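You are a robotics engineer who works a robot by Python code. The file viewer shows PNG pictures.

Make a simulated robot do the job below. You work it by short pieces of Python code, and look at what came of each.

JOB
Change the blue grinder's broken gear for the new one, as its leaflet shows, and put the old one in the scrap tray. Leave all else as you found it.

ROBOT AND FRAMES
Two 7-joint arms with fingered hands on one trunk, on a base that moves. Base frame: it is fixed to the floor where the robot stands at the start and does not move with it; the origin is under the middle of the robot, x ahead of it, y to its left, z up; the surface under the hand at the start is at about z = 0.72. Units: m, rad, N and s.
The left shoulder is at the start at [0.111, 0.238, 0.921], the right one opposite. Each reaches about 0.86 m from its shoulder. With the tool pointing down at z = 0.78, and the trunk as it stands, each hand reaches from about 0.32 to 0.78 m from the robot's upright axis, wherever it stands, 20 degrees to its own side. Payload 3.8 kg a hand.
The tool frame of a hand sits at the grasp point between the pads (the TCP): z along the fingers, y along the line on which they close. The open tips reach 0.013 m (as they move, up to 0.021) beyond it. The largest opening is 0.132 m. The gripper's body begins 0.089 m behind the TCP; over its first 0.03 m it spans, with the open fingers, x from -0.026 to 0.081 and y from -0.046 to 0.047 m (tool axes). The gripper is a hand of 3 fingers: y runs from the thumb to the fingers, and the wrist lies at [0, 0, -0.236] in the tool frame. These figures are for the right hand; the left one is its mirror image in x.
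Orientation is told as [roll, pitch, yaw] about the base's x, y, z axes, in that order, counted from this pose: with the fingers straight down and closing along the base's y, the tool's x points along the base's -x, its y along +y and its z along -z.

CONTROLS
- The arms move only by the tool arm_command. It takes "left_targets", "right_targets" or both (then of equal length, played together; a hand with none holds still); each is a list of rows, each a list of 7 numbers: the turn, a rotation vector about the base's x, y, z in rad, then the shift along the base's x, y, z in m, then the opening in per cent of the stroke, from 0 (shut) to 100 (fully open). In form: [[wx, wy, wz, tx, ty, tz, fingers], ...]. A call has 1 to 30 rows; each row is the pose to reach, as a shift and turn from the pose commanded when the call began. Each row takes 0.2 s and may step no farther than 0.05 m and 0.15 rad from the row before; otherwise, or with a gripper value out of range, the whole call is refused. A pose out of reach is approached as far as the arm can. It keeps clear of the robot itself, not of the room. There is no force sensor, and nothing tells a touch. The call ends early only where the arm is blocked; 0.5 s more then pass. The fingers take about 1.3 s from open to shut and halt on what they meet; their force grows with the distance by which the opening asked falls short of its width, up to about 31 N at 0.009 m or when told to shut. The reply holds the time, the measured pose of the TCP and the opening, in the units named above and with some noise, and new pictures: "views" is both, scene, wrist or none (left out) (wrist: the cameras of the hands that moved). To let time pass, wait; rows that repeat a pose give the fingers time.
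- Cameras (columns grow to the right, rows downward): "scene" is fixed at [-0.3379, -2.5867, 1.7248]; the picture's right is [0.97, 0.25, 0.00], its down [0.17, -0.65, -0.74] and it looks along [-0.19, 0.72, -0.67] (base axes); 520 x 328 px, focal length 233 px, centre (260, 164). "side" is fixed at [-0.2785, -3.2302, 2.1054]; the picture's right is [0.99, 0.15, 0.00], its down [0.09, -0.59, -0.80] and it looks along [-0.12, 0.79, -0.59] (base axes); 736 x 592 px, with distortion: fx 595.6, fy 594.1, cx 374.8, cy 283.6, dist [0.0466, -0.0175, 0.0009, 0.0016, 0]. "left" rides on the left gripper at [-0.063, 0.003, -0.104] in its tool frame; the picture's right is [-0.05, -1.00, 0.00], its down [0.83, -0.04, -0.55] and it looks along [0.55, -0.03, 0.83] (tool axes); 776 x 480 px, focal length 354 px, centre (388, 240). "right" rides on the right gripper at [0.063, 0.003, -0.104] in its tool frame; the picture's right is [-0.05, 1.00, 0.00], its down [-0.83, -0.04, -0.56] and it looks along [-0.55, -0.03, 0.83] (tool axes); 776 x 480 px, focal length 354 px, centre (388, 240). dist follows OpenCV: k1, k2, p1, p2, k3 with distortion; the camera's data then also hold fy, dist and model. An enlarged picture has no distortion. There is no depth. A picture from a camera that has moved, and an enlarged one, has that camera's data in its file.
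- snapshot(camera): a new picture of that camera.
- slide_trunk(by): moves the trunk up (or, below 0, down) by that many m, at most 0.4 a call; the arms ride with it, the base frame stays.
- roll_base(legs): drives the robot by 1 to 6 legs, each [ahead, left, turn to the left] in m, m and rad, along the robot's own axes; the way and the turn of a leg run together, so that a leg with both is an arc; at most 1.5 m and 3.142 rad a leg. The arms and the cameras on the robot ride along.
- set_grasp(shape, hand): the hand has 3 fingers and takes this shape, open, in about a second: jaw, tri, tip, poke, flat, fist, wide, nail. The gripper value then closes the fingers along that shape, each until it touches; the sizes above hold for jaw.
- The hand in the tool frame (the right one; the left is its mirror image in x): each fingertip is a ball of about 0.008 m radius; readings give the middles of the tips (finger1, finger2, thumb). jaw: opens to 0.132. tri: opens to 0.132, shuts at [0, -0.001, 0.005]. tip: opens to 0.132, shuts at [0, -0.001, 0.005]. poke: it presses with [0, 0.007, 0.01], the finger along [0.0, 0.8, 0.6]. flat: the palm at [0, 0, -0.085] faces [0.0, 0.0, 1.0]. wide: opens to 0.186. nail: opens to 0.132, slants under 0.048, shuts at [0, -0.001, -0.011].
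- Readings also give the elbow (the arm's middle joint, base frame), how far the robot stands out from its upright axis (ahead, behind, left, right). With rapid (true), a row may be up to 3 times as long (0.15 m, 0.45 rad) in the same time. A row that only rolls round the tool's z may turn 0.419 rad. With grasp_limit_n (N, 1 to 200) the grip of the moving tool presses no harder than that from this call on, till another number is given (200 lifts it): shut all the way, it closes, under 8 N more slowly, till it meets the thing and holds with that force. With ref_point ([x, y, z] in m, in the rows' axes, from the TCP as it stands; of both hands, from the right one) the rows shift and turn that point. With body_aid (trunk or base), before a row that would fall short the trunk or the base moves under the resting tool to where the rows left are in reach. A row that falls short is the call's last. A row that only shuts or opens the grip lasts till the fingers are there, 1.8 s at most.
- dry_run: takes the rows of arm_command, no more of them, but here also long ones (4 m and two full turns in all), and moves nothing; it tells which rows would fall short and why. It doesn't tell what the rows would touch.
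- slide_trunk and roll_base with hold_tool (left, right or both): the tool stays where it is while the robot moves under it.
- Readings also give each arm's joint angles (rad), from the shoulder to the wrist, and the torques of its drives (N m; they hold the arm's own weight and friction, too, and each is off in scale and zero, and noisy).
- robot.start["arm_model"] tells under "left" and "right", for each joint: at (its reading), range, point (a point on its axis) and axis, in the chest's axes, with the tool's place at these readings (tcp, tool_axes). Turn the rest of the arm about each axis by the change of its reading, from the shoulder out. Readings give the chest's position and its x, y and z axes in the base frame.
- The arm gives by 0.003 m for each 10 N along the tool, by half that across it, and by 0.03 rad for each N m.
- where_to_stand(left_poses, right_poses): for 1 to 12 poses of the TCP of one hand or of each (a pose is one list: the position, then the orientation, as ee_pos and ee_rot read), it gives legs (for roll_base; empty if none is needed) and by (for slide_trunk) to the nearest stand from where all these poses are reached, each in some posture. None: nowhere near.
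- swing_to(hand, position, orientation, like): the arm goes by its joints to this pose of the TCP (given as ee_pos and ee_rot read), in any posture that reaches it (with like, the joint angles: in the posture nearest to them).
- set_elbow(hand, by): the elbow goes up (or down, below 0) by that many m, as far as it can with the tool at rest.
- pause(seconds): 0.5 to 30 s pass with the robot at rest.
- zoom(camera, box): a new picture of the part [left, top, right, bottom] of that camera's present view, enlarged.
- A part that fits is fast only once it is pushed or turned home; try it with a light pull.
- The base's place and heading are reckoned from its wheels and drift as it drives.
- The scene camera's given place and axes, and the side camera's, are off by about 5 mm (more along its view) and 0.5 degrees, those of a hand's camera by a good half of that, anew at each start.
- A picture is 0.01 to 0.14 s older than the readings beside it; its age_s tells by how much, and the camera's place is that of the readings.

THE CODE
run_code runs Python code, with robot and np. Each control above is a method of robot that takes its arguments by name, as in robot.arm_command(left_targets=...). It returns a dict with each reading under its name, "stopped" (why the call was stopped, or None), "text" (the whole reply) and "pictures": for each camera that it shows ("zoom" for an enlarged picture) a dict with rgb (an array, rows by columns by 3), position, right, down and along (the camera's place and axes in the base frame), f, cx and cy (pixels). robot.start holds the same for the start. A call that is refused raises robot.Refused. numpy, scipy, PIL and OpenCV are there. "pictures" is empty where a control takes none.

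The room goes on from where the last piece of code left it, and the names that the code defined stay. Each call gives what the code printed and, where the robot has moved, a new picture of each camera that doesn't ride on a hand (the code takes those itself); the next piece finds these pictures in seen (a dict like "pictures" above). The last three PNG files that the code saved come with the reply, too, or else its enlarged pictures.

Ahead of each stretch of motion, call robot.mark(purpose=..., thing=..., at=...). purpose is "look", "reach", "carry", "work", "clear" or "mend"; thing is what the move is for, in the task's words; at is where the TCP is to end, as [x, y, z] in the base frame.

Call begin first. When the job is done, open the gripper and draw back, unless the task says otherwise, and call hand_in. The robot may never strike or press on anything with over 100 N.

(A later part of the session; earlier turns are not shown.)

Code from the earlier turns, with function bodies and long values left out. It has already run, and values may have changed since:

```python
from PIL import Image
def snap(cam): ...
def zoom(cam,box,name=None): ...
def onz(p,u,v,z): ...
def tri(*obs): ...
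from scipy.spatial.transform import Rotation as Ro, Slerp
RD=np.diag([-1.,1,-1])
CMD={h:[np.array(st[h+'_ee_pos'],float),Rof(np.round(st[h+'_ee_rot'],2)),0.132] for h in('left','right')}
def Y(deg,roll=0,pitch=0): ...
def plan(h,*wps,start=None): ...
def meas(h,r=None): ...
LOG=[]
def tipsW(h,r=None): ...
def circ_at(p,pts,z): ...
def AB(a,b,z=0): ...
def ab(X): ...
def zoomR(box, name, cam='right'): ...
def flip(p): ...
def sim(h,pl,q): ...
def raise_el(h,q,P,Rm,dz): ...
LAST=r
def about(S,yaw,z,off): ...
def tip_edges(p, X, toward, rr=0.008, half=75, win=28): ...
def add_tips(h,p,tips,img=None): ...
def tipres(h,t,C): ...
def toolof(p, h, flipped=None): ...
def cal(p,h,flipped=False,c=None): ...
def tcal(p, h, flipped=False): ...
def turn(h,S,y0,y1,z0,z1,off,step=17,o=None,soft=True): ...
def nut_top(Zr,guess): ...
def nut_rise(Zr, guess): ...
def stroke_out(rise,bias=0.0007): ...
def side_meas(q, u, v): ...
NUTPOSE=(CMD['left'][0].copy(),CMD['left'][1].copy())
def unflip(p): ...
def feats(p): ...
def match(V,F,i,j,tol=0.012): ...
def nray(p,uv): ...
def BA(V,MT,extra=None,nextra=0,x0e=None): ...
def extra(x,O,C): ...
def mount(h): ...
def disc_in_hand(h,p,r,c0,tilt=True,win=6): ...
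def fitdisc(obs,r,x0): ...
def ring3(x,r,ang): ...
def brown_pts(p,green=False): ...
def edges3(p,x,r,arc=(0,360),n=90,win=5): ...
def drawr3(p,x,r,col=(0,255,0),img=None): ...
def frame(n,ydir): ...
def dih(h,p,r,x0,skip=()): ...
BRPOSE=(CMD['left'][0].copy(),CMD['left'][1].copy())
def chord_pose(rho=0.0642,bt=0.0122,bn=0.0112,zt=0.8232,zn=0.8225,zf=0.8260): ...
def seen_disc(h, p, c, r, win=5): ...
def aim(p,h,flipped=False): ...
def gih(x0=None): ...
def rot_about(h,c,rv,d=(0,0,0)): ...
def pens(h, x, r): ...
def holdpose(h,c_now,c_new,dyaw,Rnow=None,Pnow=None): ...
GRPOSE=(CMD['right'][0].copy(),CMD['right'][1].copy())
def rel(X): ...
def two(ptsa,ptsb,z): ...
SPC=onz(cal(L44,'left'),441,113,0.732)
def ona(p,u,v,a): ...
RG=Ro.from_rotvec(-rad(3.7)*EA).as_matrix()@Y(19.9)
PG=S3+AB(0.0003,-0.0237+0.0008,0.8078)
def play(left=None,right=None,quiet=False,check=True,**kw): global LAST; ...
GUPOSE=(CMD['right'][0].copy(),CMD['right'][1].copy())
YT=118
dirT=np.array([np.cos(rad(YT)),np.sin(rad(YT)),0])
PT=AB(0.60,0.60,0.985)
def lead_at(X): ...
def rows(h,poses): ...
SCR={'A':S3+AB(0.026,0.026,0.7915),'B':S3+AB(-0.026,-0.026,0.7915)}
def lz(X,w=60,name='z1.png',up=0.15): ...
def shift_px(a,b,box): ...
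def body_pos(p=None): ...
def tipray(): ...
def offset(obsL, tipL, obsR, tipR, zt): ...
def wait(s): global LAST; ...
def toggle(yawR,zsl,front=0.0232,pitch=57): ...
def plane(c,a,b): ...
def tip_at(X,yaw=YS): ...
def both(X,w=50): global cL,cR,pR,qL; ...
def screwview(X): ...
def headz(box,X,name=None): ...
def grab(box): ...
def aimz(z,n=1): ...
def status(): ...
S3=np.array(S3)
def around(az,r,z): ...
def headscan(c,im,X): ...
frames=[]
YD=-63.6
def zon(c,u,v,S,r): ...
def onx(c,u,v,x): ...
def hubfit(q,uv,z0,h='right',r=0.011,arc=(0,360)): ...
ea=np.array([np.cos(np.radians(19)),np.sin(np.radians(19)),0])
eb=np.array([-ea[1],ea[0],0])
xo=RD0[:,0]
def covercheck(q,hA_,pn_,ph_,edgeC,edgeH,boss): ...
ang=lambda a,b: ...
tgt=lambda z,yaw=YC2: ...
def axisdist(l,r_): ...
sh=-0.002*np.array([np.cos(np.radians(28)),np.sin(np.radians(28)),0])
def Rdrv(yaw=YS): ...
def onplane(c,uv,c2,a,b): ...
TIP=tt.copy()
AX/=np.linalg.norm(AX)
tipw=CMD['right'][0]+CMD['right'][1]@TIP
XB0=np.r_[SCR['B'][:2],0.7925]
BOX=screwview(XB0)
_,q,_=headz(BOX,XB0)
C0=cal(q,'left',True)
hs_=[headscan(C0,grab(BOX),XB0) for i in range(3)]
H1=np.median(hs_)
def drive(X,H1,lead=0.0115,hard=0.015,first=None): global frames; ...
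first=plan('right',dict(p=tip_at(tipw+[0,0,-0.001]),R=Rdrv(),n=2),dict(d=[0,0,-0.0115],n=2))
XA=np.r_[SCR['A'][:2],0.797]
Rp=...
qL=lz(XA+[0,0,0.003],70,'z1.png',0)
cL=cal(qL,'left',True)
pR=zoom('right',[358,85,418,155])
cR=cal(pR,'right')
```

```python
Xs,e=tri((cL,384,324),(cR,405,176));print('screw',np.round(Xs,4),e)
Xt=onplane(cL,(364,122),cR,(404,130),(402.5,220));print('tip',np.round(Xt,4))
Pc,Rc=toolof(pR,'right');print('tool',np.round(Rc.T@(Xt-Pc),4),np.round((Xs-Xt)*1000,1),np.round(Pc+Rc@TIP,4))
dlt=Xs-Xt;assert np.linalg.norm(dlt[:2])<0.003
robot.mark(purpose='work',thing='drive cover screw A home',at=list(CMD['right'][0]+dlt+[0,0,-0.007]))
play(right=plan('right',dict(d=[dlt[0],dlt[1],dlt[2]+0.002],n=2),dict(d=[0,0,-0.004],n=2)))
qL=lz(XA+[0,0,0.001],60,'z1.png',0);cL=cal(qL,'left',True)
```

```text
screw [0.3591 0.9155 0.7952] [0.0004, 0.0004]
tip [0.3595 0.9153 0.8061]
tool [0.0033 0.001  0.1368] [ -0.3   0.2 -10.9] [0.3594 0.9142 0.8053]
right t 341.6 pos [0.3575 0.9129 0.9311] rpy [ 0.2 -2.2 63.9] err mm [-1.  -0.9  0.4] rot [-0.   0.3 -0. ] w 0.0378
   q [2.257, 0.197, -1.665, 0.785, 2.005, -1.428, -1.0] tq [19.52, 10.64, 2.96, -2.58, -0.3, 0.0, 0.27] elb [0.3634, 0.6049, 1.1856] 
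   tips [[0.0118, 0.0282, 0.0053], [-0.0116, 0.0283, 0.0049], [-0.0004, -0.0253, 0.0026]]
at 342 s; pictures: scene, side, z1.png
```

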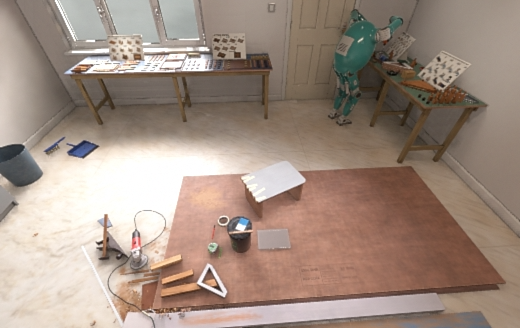

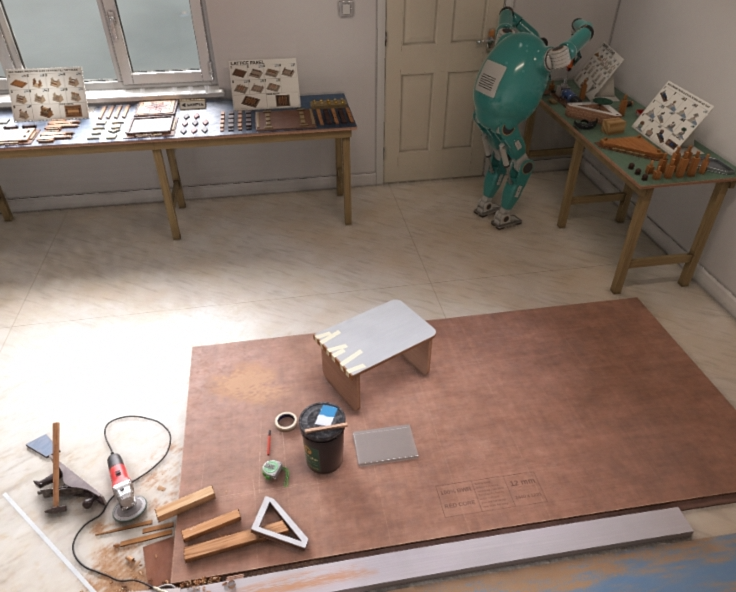

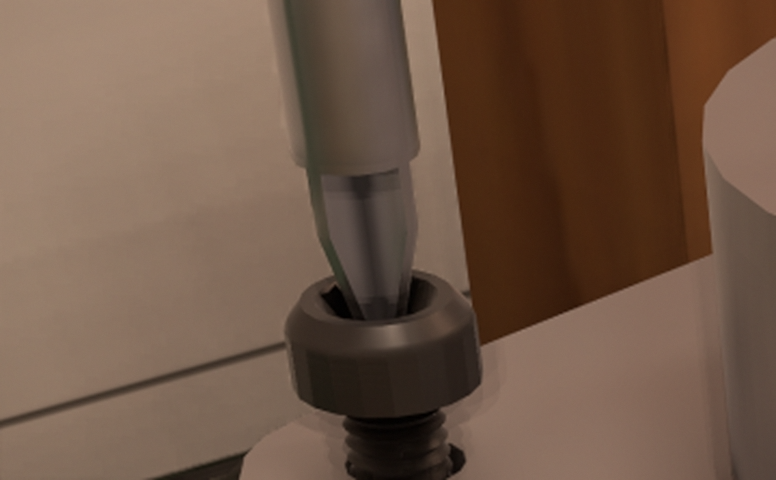

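```python
XA0=np.r_[SCR['A'][:2],0.7925]
BOX=screwview(XA0);_,q,_=headz(BOX,XA0);C0=cal(q,'left',True)
hs_=[headscan(C0,grab(BOX),XA0) for i in range(3)];print(hs_);H1=np.median(hs_)
drive(XA0,H1,hard=0.016,first=plan('right',dict(d=[0,0,-0.013],n=2)))
Image.fromarray(np.hstack([f[:,300:460] for f in frames])).save('z1.png')
qL=lz(XA0,50,'z2.png')
```

```text
[-0.00210000000000006, -0.005600000000000039, -0.00210000000000006]
0 t 342.3 z 0.9286 aim 0.9177 tq7 0.19 w 0.0380 [ 7.5  4.7 -0.6] -0.0030999999999999812
1 t 343.1 z 0.9275 aim 0.9116 tq7 0.25 w 0.0381 [ 3.7  4.7 -1.9] -0.003799999999999977
2 t 343.9 z 0.9262 aim 0.9105 tq7 0.24 w 0.0383 [ 4.6  4.2 -2. ] -0.00499999999999997
3 t 345.0 z 0.9250 aim 0.9092 tq7 0.24 w 0.0385 [ 3.6  4.2 -1.9] -0.005099999999999969
t 346.0 z 0.9255 aim 0.9260 tq7 0.28 w 0.0375
at 346 s; pictures: scene, side, z1.png, z2.png
```

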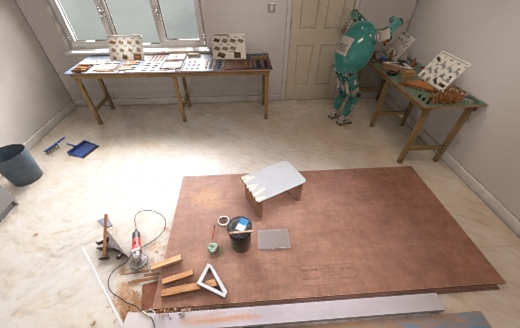

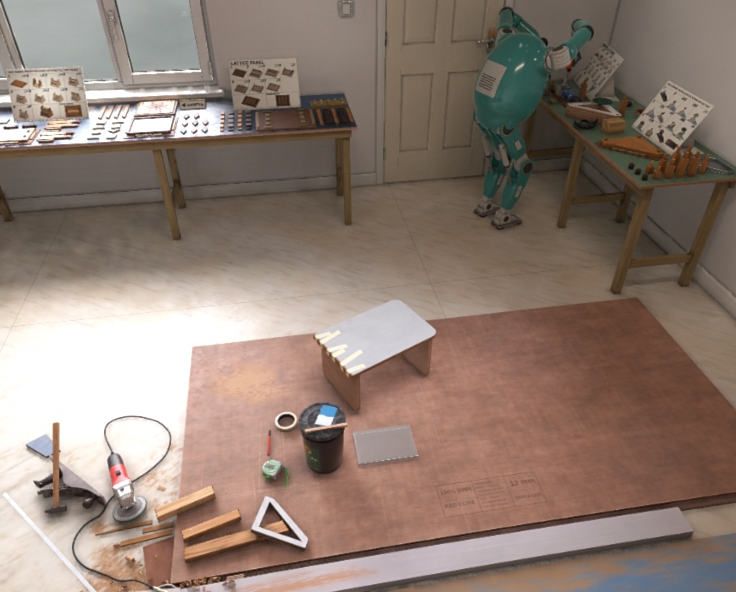

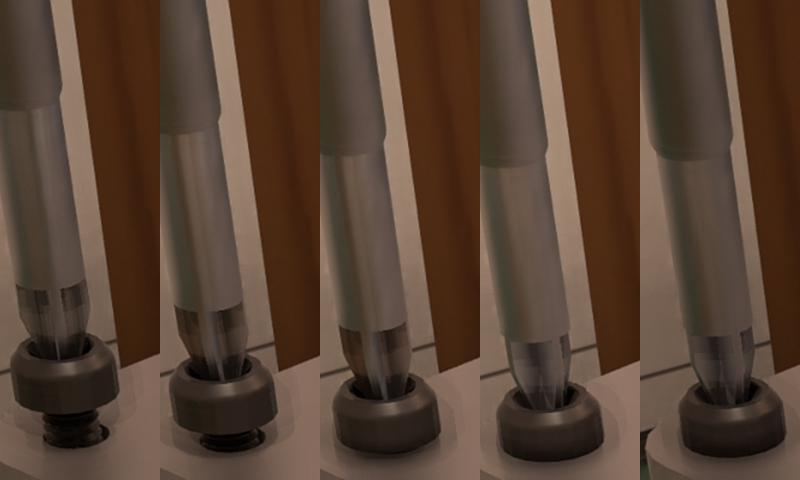

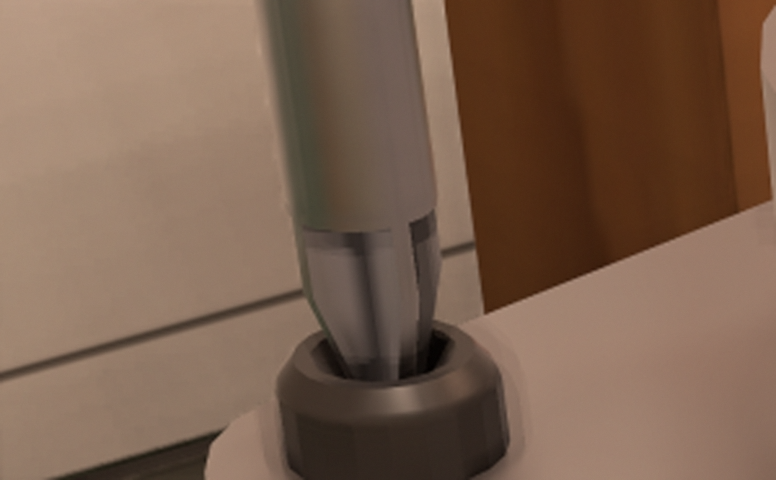

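```python
qL=lz(XA0+[0,0,-0.003],50,'z2.png')
g=np.array(Image.fromarray(qL['rgb']).convert('L'),float)
```

```text
at 346 s; pictures: z2.png
```

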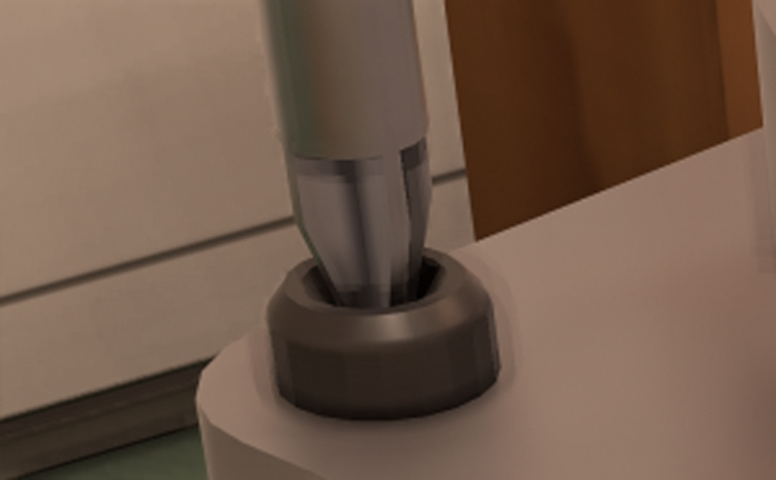

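```python
Rl,P0_,P1_,P2_=toggle(YT-180,0.032);P0_,P1_,P2_=[x+1.5*sh for x in(P0_,P1_,P2_)]
Rp=plan('right',dict(d=[0,0,0.014],n=2),dict(p=tip_at(AB(0.65,0.73,0.83)),n=2),dict(p=tip_at(AB(0.645,0.685,0.848),45),R=Y(45),n=3),dict(p=PT,R=Y(YT-180),w=0.135))
Lp=[CMD['left']]*8+plan('left',dict(p=AB(0.535,0.80,0.88),R=Y(140,0,24),o=0.06,v=0.025),dict(p=P0_+0.03*dirT,R=Rl,o=0.0,v=0.025,w=0.1),dict(p=P0_,n=2))
print(len(Lp),len(Rp),[axisdist(Lp[min(i,len(Lp)-1)],Rp[min(i,len(Rp)-1)])[1] for i in range(max(len(Lp),len(Rp)))])
robot.mark(purpose='reach',thing='direction slider of the power screwdriver',at=list(P0_))
play(left=Lp,right=Rp)
PR_,RR_=meas('right');print([np.round(RR_.T@(t-PR_),4) for t in tipsW('left')])
p=zoom('right',[358,85,418,165]);Image.fromarray(p['rgb']).save('z2.png')
```

```text
21 21 [np.float64(0.167), np.float64(0.167), np.float64(0.178), np.float64(0.189), np.float64(0.196), np.float64(0.205), np.float64(0.214), np.float64(0.216), np.float64(0.215), np.float64(0.215), np.float64(0.214), np.float64(0.214), np.float64(0.21), np.float64(0.206), np.float64(0.203), np.float64(0.199), np.float64(0.194), np.float64(0.19), np.float64(0.186), np.float64(0.176), np.float64(0.167)]
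left t 350.7 pos [0.3342 0.8366 0.9444] rpy [  0.   57.1 118.1] err mm [-0.7 -0.3 -1. ] rot [-0.1 -0.   0.1] w 0.0003
   q [1.799, 1.281, -1.51, 1.689, -0.431, 0.925, 0.106] tq [17.62, 4.51, 9.41, -0.19, 0.83, -0.1, -0.05] elb [-0.0441, 1.0137, 1.148] 
   tips [[-0.0114, 0.003, 0.0034], [0.0123, 0.0028, 0.0049], [0.0005, -0.0018, 0.0027]]
right t 350.7 pos [0.372  0.7618 0.9842] rpy [  0.1   0.3 -61.9] err mm [ 0.  -0.9 -0.8] rot [0.3 0.1 0.1] w 0.0377
   q [2.611, 0.682, -2.002, 1.611, 2.292, -1.166, 1.318] tq [17.49, 7.92, 4.7, -3.65, 0.02, -0.07, 0.1] elb [0.4179, 0.4816, 1.3201] 
   tips [[0.0123, 0.0273, 0.0049], [-0.0116, 0.0283, 0.0049], [-0.0004, -0.0253, 0.0026]]
[array([ 0.0869, -0.0011,  0.0517]), array([ 0.0728, -0.0009,  0.0325]), array([0.081 , 0.0037, 0.0413])]
at 351 s; pictures: scene, side, z2.png
```

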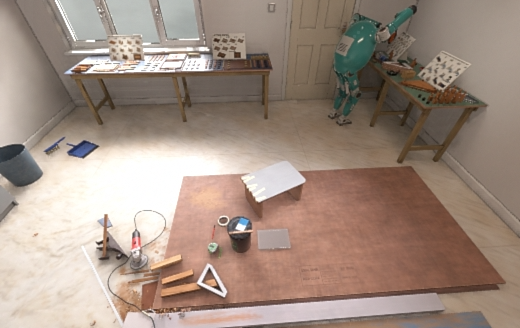

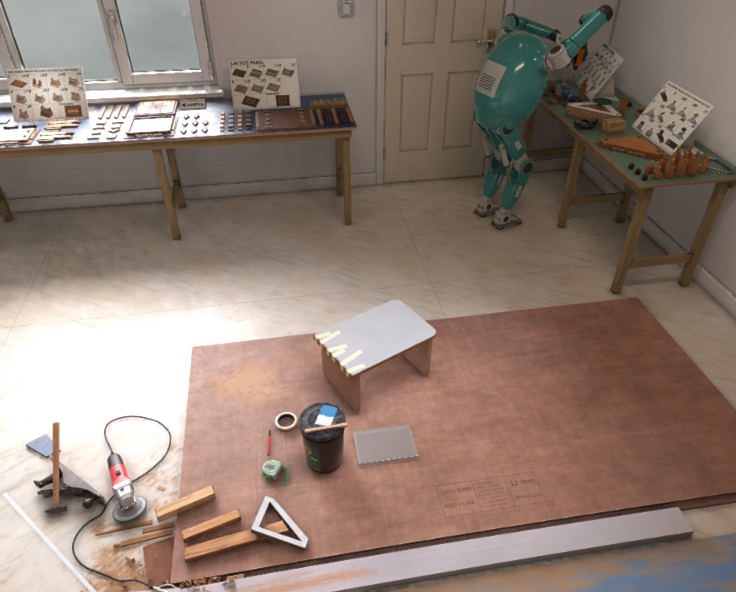

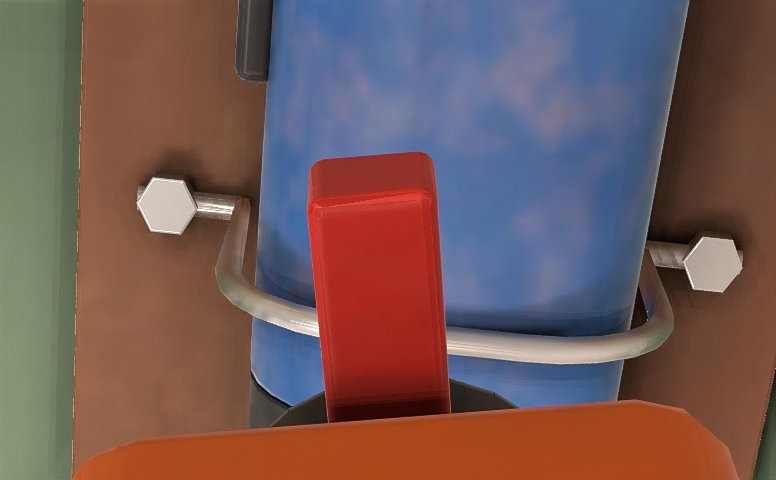

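```python
P3_=P2_-0.0042*dirT
robot.mark(purpose='work',thing='direction slider of the power screwdriver',at=list(P3_))
play(left=plan('left',dict(p=P1_,n=3),dict(p=P3_,n=5)))
PR_,RR_=meas('right');print(np.round(PR_,4),[np.round(RR_.T@(t-PR_),4) for t in tipsW('left')][1],LAST['right_joint torques'])
p=zoom('right',[358,85,418,165]);Image.fromarray(p['rgb']).save('z2.png')
```

```text
left t 352.7 pos [0.3565 0.7972 0.9458] rpy [  0.1  56.9 118.3] err mm [0.5 0.1 0.4] rot [0.1 0.1 0.3] w 0.0003
   q [1.829, 1.21, -1.518, 1.73, -0.468, 0.827, 0.188] tq [19.41, 3.38, 9.82, 0.34, 1.03, -0.24, -0.02] elb [-0.0243, 1.0102, 1.1454] 
   tips [[-0.0118, 0.0036, 0.0033], [0.0127, 0.0027, 0.0038], [-0.0004, -0.0008, 0.002]]
[0.3724 0.7613 0.9841] [0.029  0.0003 0.0298] [17.29, 7.96, 5.21, -3.86, 0.17, 0.49, 0.15]
at 353 s; pictures: scene, side, z2.png
```

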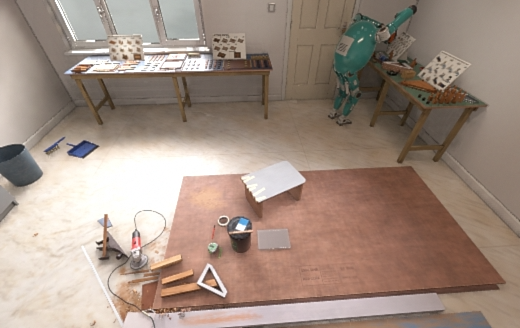

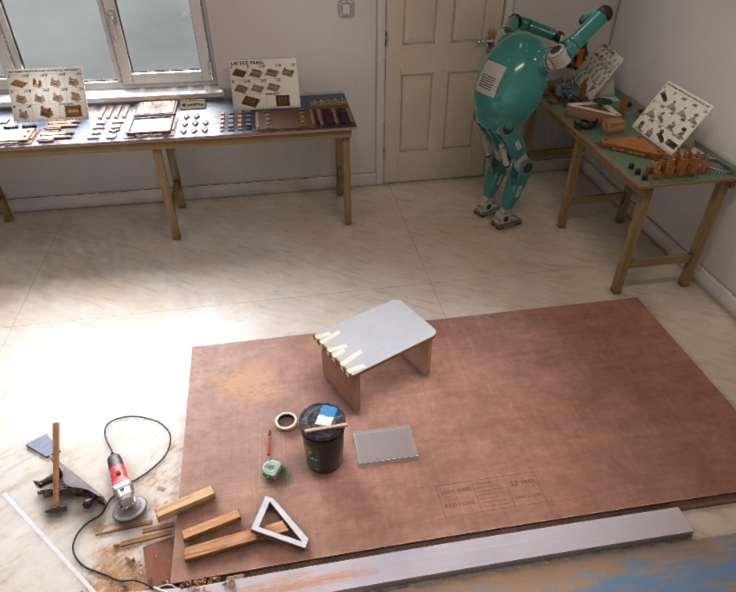

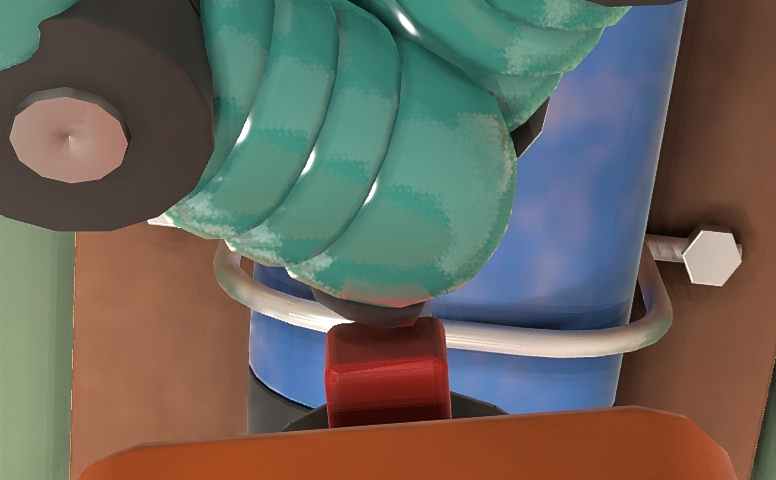

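```python
print(SPC,ab(SPC))
HOLE=AB(0.6487,0.1085,0.79);AX=np.array([0.02,0,1.0]);AX/=np.linalg.norm(AX);TIP=np.array([0.002,0.001,0.136])
Rp=[CMD['right']]*1+plan('right',dict(p=AB(0.61,0.53,0.985),v=0.025),dict(p=tip_at(HOLE+[0,0,0.045],YD)+0.03*eb,R=Rdrv(YD),v=0.04),dict(p=tip_at(HOLE+[0,0,0.014],YD),n=3))
RS=Y(109,9,0);TH=np.array([0,-0.034,0.004])
thumb=lambda X,R_=RS: np.array(X)-R_@TH
SP0=np.r_[np.array(SPC)[:2],0.732]
Lp=plan('left',dict(d=0.03*dirT,v=0.02),dict(p=AB(0.56,0.79,0.87),R=Y(112,5,20),o=0.04,v=0.03,w=0.12),dict(p=thumb(SP0+[0,0,0.075]),R=RS,o=0.05,v=0.025,w=0.12),dict(p=thumb(SP0+[0,0,0.035]),v=0.015))
s=sim('left',Lp,np.array(LAST['left_joint angles']));print(np.round(s[:,1],3));assert s[:,1].max()<0.992
robot.mark(purpose='carry',thing='power screwdriver to its block (left hand reaches for the spacer)',at=list(Rp[-1][0]))
play(left=Lp,right=Rp)
pR=zoom('right',[338,70,438,150]);Image.fromarray(pR['rgb']).save('z2.png');cR=cal(pR,'right')
pl=flip(snap('left'));Image.fromarray(pl['rgb']).save('z1.png')
```

```text
[0.291  0.9726 0.732 ] [0.5918 0.8249 0.732 ]
[0.969 0.972 0.971 0.969 0.967 0.964 0.961 0.958 0.952 0.945 0.938 0.93  0.929 0.928 0.926]
left t 356.7 pos [0.2616 0.962  0.7762] rpy [  8.9   0.1 109. ] err mm [ 1.8  0.1 -0.1] rot [-0.  -0.1  0. ] w 0.0477
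   q [2.021, 1.018, -1.969, 1.56, -1.239, 1.133, 0.468] tq [20.2, 2.88, 7.02, -0.76, 0.07, 0.16, -0.03] elb [0.0373, 0.9894, 1.1627] 
   tips [[-0.0125, 0.0325, 0.0062], [0.012, 0.0325, 0.0052], [0.0001, -0.0332, 0.004]]
right t 356.7 pos [0.5767 0.3131 0.941 ] rpy [ -0.1  -0.7 -63.3] err mm [-0.1 -0.9  1. ] rot [0.4 0.3 0.3] w 0.0375
   q [2.473, 2.142, -2.032, 2.047, 1.723, -1.576, 0.572] tq [3.66, -2.86, 6.62, -0.56, -0.13, 0.05, 0.19] elb [0.3996, 0.0754, 1.173] 
   tips [[0.0117, 0.0276, 0.006], [-0.0116, 0.0283, 0.0049], [-0.0004, -0.0253, 0.0026]]
at 357 s; pictures: scene, side, z2.png, z1.png
```

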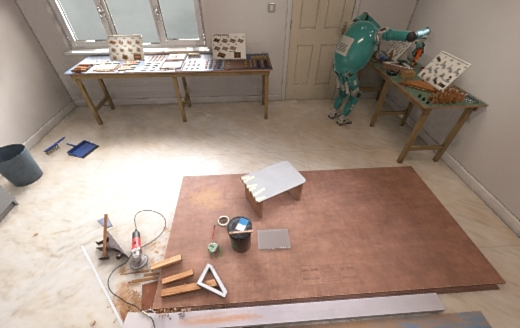

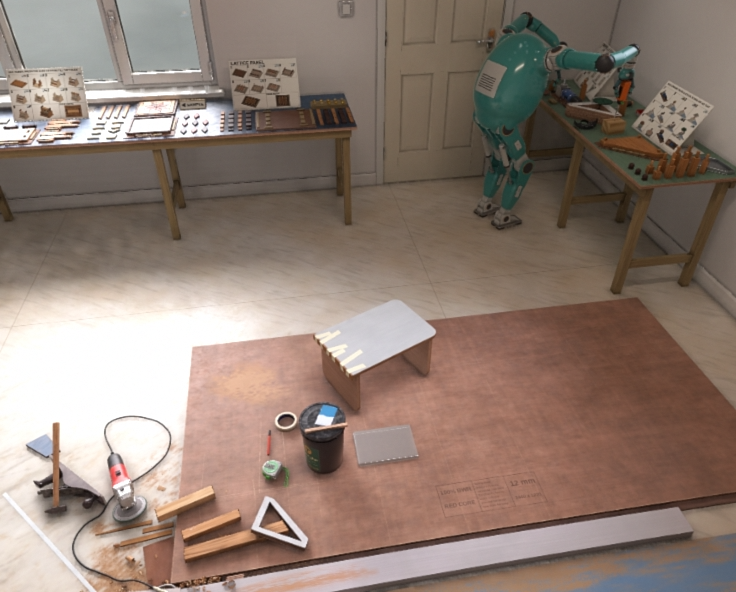

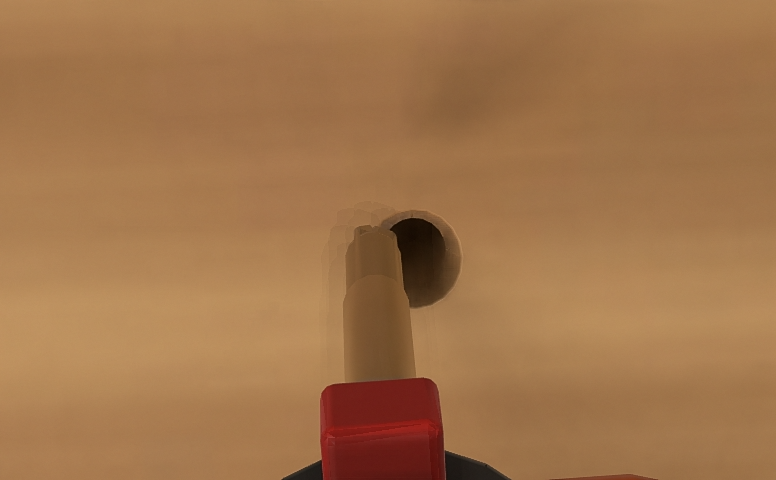

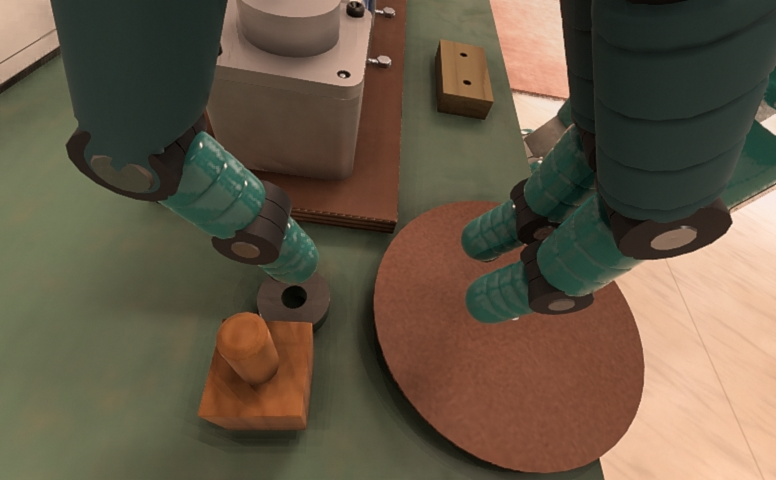

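```python
Pc,Rc=toolof(pR,'right')
Xt=onz(cR,372,226,Pc[2]-0.137);Xh=onz(cR,415,258.5,0.79);print(np.round(Xt,4),np.round(Xh,4),np.round((Xh-Xt)*1000,1),'tip tool',np.round(Rc.T@(Xt-Pc),4))
q=zoomR([234,240,354,340],'z1.png','left');c=cal(q,'left',True)
```

```text
[0.572  0.3179 0.8026] [0.5791 0.3136 0.79  ] [  7.1  -4.2 -12.6] tip tool [ 0.0089 -0.0018  0.1369]
at 357 s; pictures: z1.png
```

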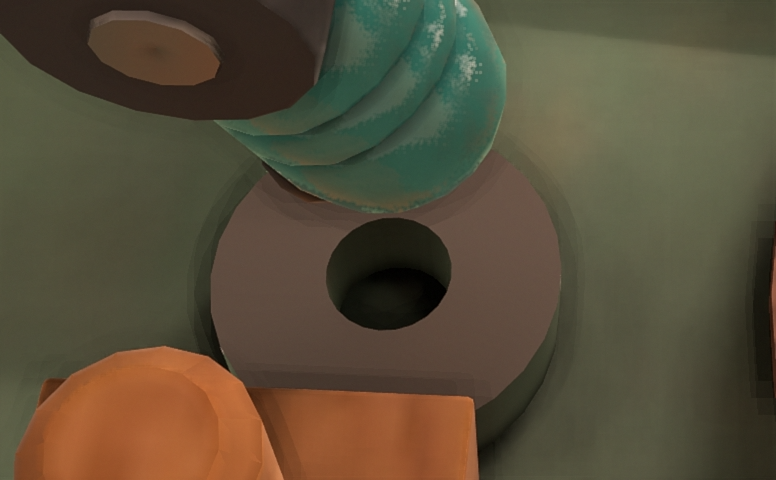

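```python
TIP=Rc.T@(Xt-Pc);AX=np.array([0.062,-0.02,1.0]);AX/=np.linalg.norm(AX)
tipaim=CMD['right'][0]+CMD['right'][1]@TIP+np.r_[(Xh-Xt)[:2],-0.008]
cs,rs=circ_at(c,[(326,280),(345,235),(390,218),(440,235),(451,272),(430,315),(385,330),(342,315)],0.732);print(np.round(ab(cs),4),rs)
Pl,Rl_=toolof(q,'left',True);tb=Pl+Rl_@np.array([0,-0.0332,0.004]);print(np.round(cs-tb,4))
dL=np.r_[(cs-tb)[:2],0]
robot.mark(purpose='carry',thing='power screwdriver into its block (left thumb to the spacer)',at=list(tip_at(tipaim,YD)))
play(left=plan('left',dict(d=dL+[0,0,0.745-tb[2]],n=3)),right=plan('right',dict(p=tip_at(tipaim,YD),R=Rdrv(YD),n=3)))
pR=zoom('right',[338,70,438,150]);Image.fromarray(pR['rgb']).save('z2.png');cR=cal(pR,'right')
q=zoomR([224,200,384,340],'z1.png','left');c=cal(q,'left',True)
```

```text
[0.5943 0.8236 0.732 ] 0.005371099424954557
[ 0.0022 -0.0001 -0.0346]
left t 357.7 pos [0.2628 0.9619 0.7549] rpy [  8.9   0.1 109. ] err mm [0.7 0.1 0.3] rot [-0.  -0.1  0. ] w 0.0477
   q [1.981, 0.988, -1.97, 1.527, -1.255, 1.105, 0.463] tq [20.61, 3.23, 7.07, -0.77, -0.01, 0.07, -0.03] elb [0.0463, 0.9869, 1.1479] 
   tips [[-0.0125, 0.0325, 0.0062], [0.012, 0.0325, 0.0052], [0.0001, -0.0332, 0.004]]
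right t 357.7 pos [0.5798 0.3136 0.9321] rpy [  1.   -3.3 -63.4] err mm [ 0.8 -0.1 -0.1] rot [0.2 0.2 0.3] w 0.0375
   q [2.452, 2.135, -2.037, 2.082, 1.669, -1.552, 0.607] tq [4.59, -3.13, 6.17, -0.23, -0.11, -0.04, 0.2] elb [0.4009, 0.0749, 1.1736] 
   tips [[0.0117, 0.0276, 0.006], [-0.0116, 0.0283, 0.0049], [-0.0004, -0.0253, 0.0026]]
at 358 s; pictures: scene, side, z2.png, z1.png
```

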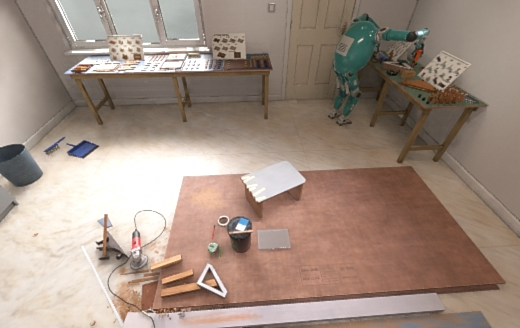

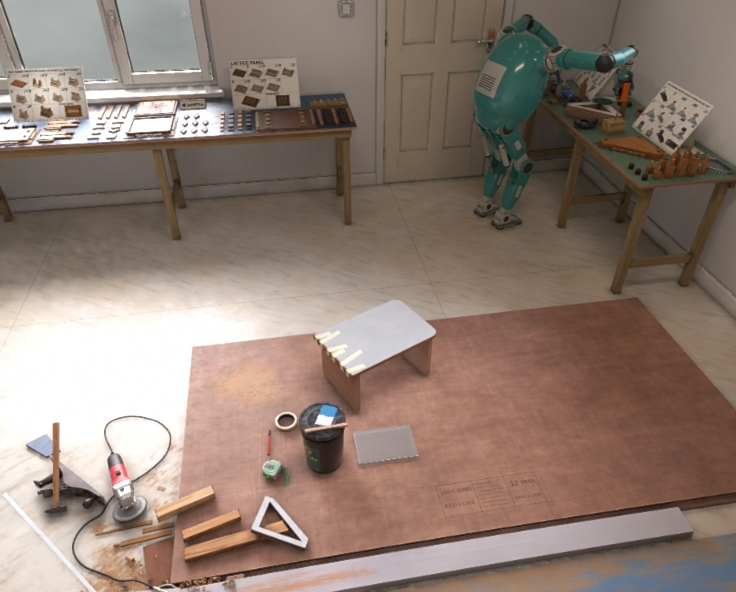

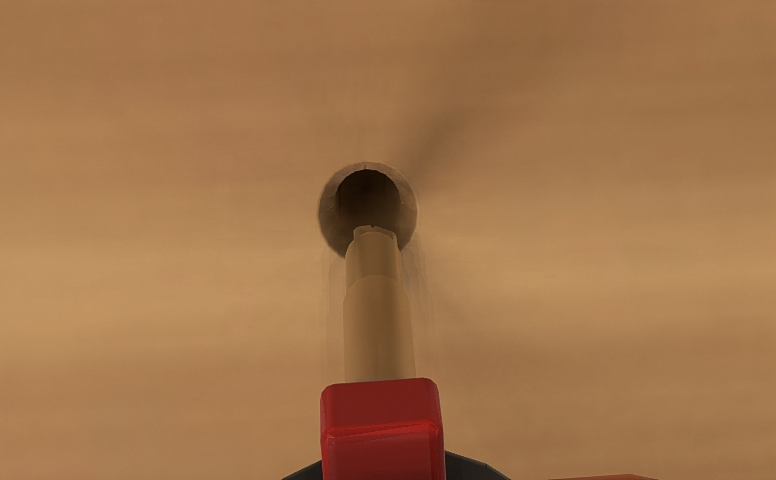

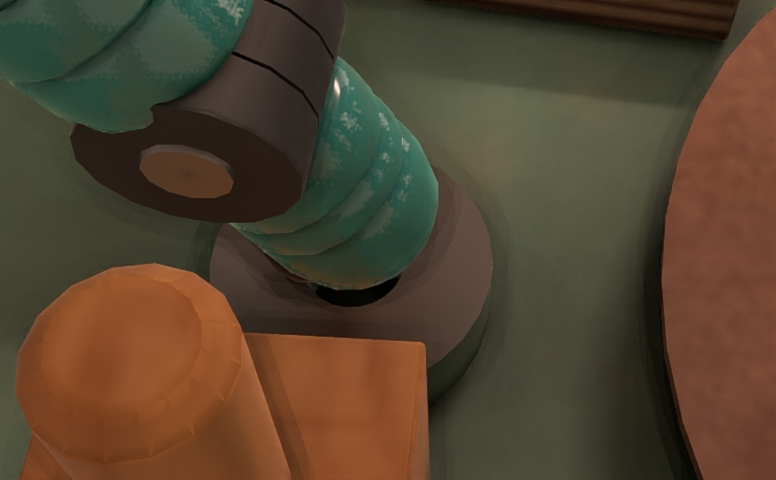

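```python
Pc,Rc=toolof(pR,'right');Xt=onz(cR,372,226,Pc[2]-0.137);Xh=onz(cR,367.5,212,0.79);dl=np.r_[(Xh-Xt)[:2],0];print(np.round(dl*1000,1));assert np.linalg.norm(dl)<0.002
Rp=plan('right',dict(d=0.7*dl+[0,0,-0.006],n=1),dict(d=[0,0,-0.012],n=2),dict(z=0.874,v=0.013),dict(z=0.8655,n=2))
Lp=plan('left',dict(d=[0,0,-0.0078],n=2),dict(d=0.006*ea-0.004*eb,n=1),dict(d=0.040*ea-0.009*eb,n=5))
robot.mark(purpose='work',thing='slide the spacer clear (right hand puts the screwdriver home)',at=list(Lp[-1][0]))
play(left=Lp,right=Rp)
Image.fromarray(snap('right')['rgb']).save('z2.png')
q=zoomR([188,150,488,380],'z1.png','left');c=cal(q,'left',True)
```

```text
[-0.5 -0.   0. ]
left t 359.9 pos [0.3107 0.965  0.7506] rpy [  8.4   0.  109.1] err mm [0.9 0.6 3.8] rot [ 0.2 -0.5  0.1] w 0.0488
   q [1.944, 0.84, -1.941, 1.295, -1.192, 1.143, 0.382] tq [18.44, 2.98, 4.71, -0.6, -0.3, -0.63, 0.01] elb [0.0847, 0.9685, 1.1359] 
   tips [[-0.0125, 0.0325, 0.0062], [0.012, 0.0325, 0.0052], [0.0001, -0.0332, 0.004]]
right t 359.9 pos [0.5779 0.3117 0.8661] rpy [  1.1  -3.1 -63.3] err mm [-0.7 -2.   0.6] rot [0.4 0.3 0.4] w 0.0375
   q [2.32, 2.079, -2.168, 2.091, 1.588, -1.302, 0.634] tq [5.07, 0.16, 5.29, -0.87, -0.37, -0.33, 0.13] elb [0.4077, 0.0832, 1.1854] 
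   tips [[0.0118, 0.0273, 0.0046], [-0.0116, 0.0283, 0.0049], [-0.0004, -0.0253, 0.0026]]
at 360 s; pictures: scene, side, z2.png, z1.png
```

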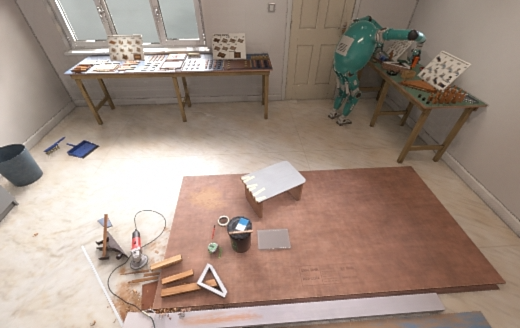

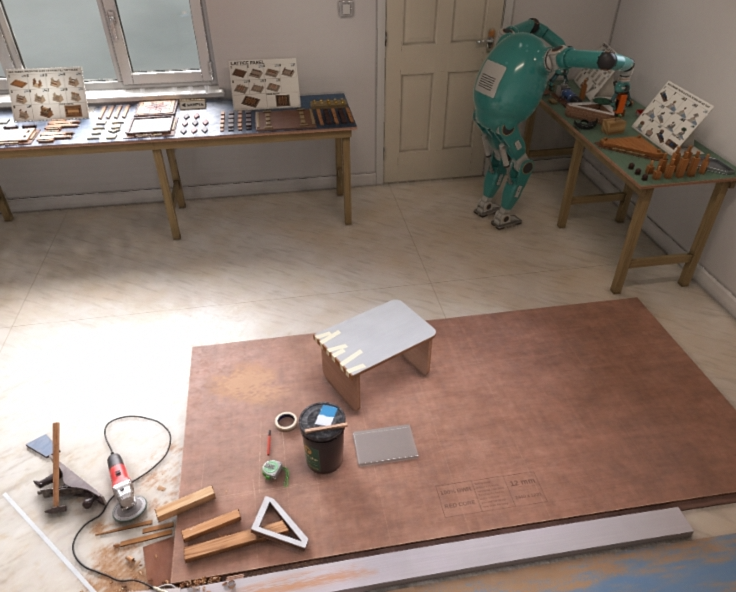

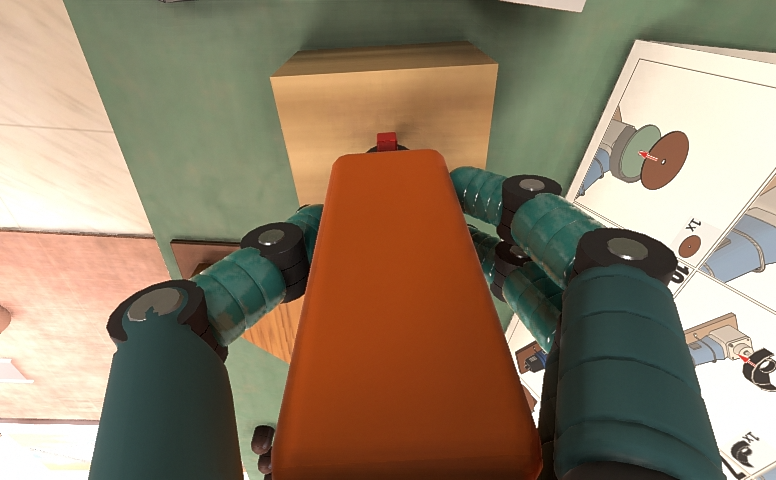

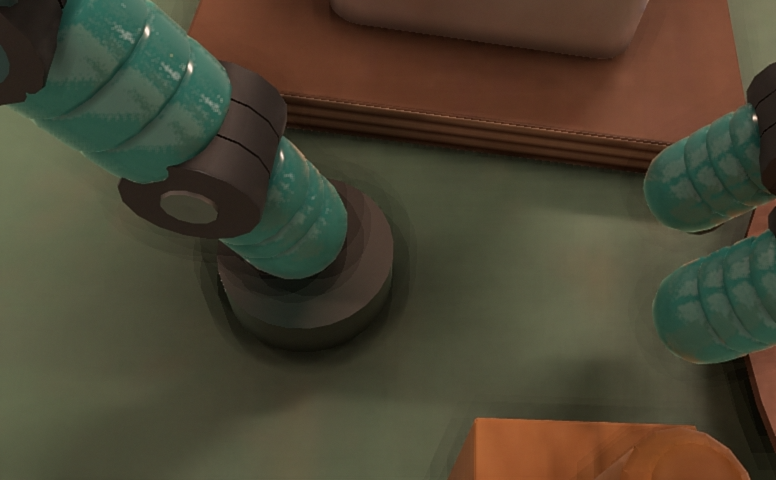

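```python
def rpy(Rm): return np.round(Ro.from_matrix(Rm@RD.T).as_euler('xyz',degrees=True),1)
print(rpy(RG),np.round(ab(PG),4),np.round(PG-S3,4));print(rpy(GUPOSE[1]),np.round(ab(GUPOSE[0]),4))
print(rpy(GRPOSE[1]),np.round(ab(GRPOSE[0]),4),rpy(BRPOSE[1]),np.round(ab(BRPOSE[0]),4),rpy(NUTPOSE[1]),np.round(ab(NUTPOSE[0]),4))
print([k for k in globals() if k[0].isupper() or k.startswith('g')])
for r in LOG:
    if 'right_width' in r and 0.07<r['right_width']<0.115 and r['time']<175 and r['right_ee_pos'][2]<0.86: print(r['time'],np.round(ab(np.array(r['right_ee_pos'])),4),np.round(np.degrees(r['right_ee_rot']),1),r['right_width'],r['right_fingertips'])
```

```text
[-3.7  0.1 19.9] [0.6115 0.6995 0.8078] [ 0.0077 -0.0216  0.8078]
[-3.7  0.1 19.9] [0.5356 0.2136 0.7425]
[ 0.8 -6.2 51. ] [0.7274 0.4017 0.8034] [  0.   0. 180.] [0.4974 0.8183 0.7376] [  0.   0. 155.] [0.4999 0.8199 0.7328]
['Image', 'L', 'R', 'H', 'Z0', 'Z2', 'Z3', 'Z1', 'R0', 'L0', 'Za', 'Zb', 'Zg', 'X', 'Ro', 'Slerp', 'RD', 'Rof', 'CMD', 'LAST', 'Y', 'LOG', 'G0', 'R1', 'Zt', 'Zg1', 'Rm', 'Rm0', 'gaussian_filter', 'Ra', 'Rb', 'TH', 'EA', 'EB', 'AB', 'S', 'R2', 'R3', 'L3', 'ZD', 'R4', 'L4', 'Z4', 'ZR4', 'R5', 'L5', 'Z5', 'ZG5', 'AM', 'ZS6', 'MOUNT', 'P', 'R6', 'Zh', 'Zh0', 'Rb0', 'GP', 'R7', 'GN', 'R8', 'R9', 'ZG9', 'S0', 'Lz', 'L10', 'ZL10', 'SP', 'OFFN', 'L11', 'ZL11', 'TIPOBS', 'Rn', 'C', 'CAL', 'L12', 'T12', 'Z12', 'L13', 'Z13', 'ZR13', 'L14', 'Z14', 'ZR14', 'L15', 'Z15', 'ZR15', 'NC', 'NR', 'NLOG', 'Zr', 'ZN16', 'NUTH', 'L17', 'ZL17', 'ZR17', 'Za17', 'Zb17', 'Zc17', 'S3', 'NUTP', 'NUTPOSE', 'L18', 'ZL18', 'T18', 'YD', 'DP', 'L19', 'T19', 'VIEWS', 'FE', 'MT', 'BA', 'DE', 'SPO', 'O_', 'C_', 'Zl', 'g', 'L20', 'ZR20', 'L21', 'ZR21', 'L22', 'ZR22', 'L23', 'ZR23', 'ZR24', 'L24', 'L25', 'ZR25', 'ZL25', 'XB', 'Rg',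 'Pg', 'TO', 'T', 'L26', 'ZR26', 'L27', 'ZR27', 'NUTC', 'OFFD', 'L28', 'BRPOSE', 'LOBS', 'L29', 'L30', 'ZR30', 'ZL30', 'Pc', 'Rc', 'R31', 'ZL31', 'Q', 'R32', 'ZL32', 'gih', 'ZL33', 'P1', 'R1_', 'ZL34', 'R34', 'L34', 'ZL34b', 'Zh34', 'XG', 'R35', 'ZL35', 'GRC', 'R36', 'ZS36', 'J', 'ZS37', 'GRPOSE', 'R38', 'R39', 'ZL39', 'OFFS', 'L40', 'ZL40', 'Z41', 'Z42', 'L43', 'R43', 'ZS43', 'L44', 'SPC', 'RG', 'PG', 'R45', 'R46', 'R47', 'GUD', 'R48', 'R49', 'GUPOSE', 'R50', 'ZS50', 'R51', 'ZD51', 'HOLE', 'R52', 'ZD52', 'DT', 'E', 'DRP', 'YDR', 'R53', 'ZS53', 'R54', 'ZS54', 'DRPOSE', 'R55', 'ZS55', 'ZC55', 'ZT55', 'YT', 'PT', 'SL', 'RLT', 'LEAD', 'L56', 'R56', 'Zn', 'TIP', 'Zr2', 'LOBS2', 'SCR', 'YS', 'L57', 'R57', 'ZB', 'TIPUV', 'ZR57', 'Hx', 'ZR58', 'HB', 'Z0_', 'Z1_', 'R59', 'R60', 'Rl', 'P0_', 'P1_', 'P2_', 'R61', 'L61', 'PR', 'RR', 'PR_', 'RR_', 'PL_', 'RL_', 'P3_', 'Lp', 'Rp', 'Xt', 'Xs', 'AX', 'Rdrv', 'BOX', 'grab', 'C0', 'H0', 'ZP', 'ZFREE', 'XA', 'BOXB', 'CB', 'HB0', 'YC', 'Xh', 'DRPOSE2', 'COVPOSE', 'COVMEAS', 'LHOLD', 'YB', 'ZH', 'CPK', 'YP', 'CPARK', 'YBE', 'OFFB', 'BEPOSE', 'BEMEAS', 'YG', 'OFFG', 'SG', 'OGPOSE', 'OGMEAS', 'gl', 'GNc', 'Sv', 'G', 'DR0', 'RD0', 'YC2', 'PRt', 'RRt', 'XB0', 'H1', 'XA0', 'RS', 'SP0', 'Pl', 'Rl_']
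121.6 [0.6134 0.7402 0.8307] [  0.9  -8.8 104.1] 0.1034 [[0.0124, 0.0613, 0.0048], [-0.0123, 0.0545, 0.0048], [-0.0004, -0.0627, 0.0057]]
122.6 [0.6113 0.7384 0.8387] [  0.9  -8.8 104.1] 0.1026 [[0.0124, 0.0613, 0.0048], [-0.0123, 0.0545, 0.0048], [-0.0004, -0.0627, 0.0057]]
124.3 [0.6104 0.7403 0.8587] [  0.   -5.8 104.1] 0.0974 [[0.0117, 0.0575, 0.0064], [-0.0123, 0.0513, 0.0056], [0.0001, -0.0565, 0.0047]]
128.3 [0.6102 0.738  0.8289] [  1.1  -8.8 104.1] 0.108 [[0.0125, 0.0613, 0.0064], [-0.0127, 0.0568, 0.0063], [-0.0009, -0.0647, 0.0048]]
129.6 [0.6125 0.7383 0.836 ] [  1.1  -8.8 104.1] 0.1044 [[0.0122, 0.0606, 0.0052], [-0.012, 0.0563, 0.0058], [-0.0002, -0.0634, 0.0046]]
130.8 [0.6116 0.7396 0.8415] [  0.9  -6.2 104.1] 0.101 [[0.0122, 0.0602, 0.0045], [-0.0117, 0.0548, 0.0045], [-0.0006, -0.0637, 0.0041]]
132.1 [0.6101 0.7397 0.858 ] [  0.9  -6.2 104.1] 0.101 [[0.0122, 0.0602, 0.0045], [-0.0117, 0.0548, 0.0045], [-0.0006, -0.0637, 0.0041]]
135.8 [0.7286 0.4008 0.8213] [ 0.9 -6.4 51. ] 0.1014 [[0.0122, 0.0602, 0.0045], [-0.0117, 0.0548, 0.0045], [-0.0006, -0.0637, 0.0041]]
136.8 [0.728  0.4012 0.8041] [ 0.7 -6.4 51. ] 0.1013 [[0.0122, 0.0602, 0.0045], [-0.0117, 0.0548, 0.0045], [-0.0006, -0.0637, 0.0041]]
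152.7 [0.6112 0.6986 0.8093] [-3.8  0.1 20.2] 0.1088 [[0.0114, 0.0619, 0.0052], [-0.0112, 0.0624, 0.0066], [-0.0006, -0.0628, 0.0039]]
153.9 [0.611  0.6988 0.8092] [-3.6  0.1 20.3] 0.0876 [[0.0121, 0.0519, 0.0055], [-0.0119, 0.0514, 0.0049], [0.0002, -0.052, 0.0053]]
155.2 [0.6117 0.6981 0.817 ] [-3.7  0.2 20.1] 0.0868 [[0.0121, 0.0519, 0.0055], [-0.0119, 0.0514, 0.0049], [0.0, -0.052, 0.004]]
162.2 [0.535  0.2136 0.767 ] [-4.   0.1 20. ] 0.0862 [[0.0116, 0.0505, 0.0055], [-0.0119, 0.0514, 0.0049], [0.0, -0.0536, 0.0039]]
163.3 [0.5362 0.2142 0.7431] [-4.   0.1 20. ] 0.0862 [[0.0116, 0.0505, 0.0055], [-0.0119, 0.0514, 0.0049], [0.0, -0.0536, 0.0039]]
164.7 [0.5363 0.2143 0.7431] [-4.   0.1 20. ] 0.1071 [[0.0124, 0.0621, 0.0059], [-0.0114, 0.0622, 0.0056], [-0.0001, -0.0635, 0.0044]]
at 360 s; pictures: none, as the robot has not moved
```

```python
cs,rs=circ_at(c,[(218,265),(240,310),(300,331),(360,312),(393,255),(380,207),(350,184)],0.732);print(np.round(ab(cs),4),rs)
robot.mark(purpose='clear',thing='power screwdriver in its block',at=list(CMD['right'][0]+0.07*xo))
play(left=plan('left',dict(d=[0,0,0.009],n=1)),right=plan('right',dict(o=0.075,n=1)),quiet=True)
YSP=109
Lp=plan('left',dict(d=[0,0,0.004]+0.008*ea,n=1),dict(p=about(cs,YSP,0.757,(0,0.0015)),R=Y(YSP),o=0.044,n=3),dict(z=0.75,n=1))
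Rp=plan('right',dict(d=0.03*xo+[0,0,0.010],n=1),dict(d=0.04*xo+[0,0,0.005],n=1),dict(p=AB(0.60,0.215,0.855),R=Y(-25),o=0.07,w=0.135),dict(p=AB(0.545,0.205,0.805),R=Y(20),o=0.11,w=0.135))
robot.mark(purpose='reach',thing='guard (right) and spacer (left)',at=list(Rp[-1][0]))
play(left=Lp,right=Rp)
pr=flip(snap('right'));Image.fromarray(pr['rgb']).save('z2.png')
q=zoomR([288,190,488,390],'z1.png','left');c=cal(q,'left',True)
```

```text
[0.6387 0.8104 0.732 ] 0.015059747457166688
left t 364.1 pos [0.342  0.9749 0.751 ] rpy [ -0.2   0.1 109. ] err mm [0.5 0.2 1. ] rot [ 0.  -0.2 -0. ] w 0.0447
   q [1.946, 0.853, -1.93, 1.319, -1.272, 1.012, 0.428] tq [22.89, 3.75, 7.02, -1.06, -0.02, 0.0, -0.01] elb [0.0794, 0.9704, 1.1339] 
   tips [[-0.0122, 0.0302, 0.0051], [0.0121, 0.0304, 0.005], [-0.0002, -0.0303, 0.0038]]
right t 364.1 pos [0.4479 0.3695 0.8048] rpy [ 0.1  0.1 20.2] err mm [-0.7 -1.8 -0.2] rot [0.  0.1 0.2] w 0.1101
   q [2.042, 1.93, -2.133, 2.489, 1.346, -1.059, -0.278] tq [4.16, 2.89, 2.68, 0.23, -0.06, 0.16, 0.22] elb [0.4389, 0.1109, 1.196] 
   tips [[0.0117, 0.0621, 0.0055], [-0.0127, 0.0619, 0.0068], [-0.0002, -0.0643, 0.0039]]
at 364 s; pictures: scene, side, z2.png, z1.png
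```

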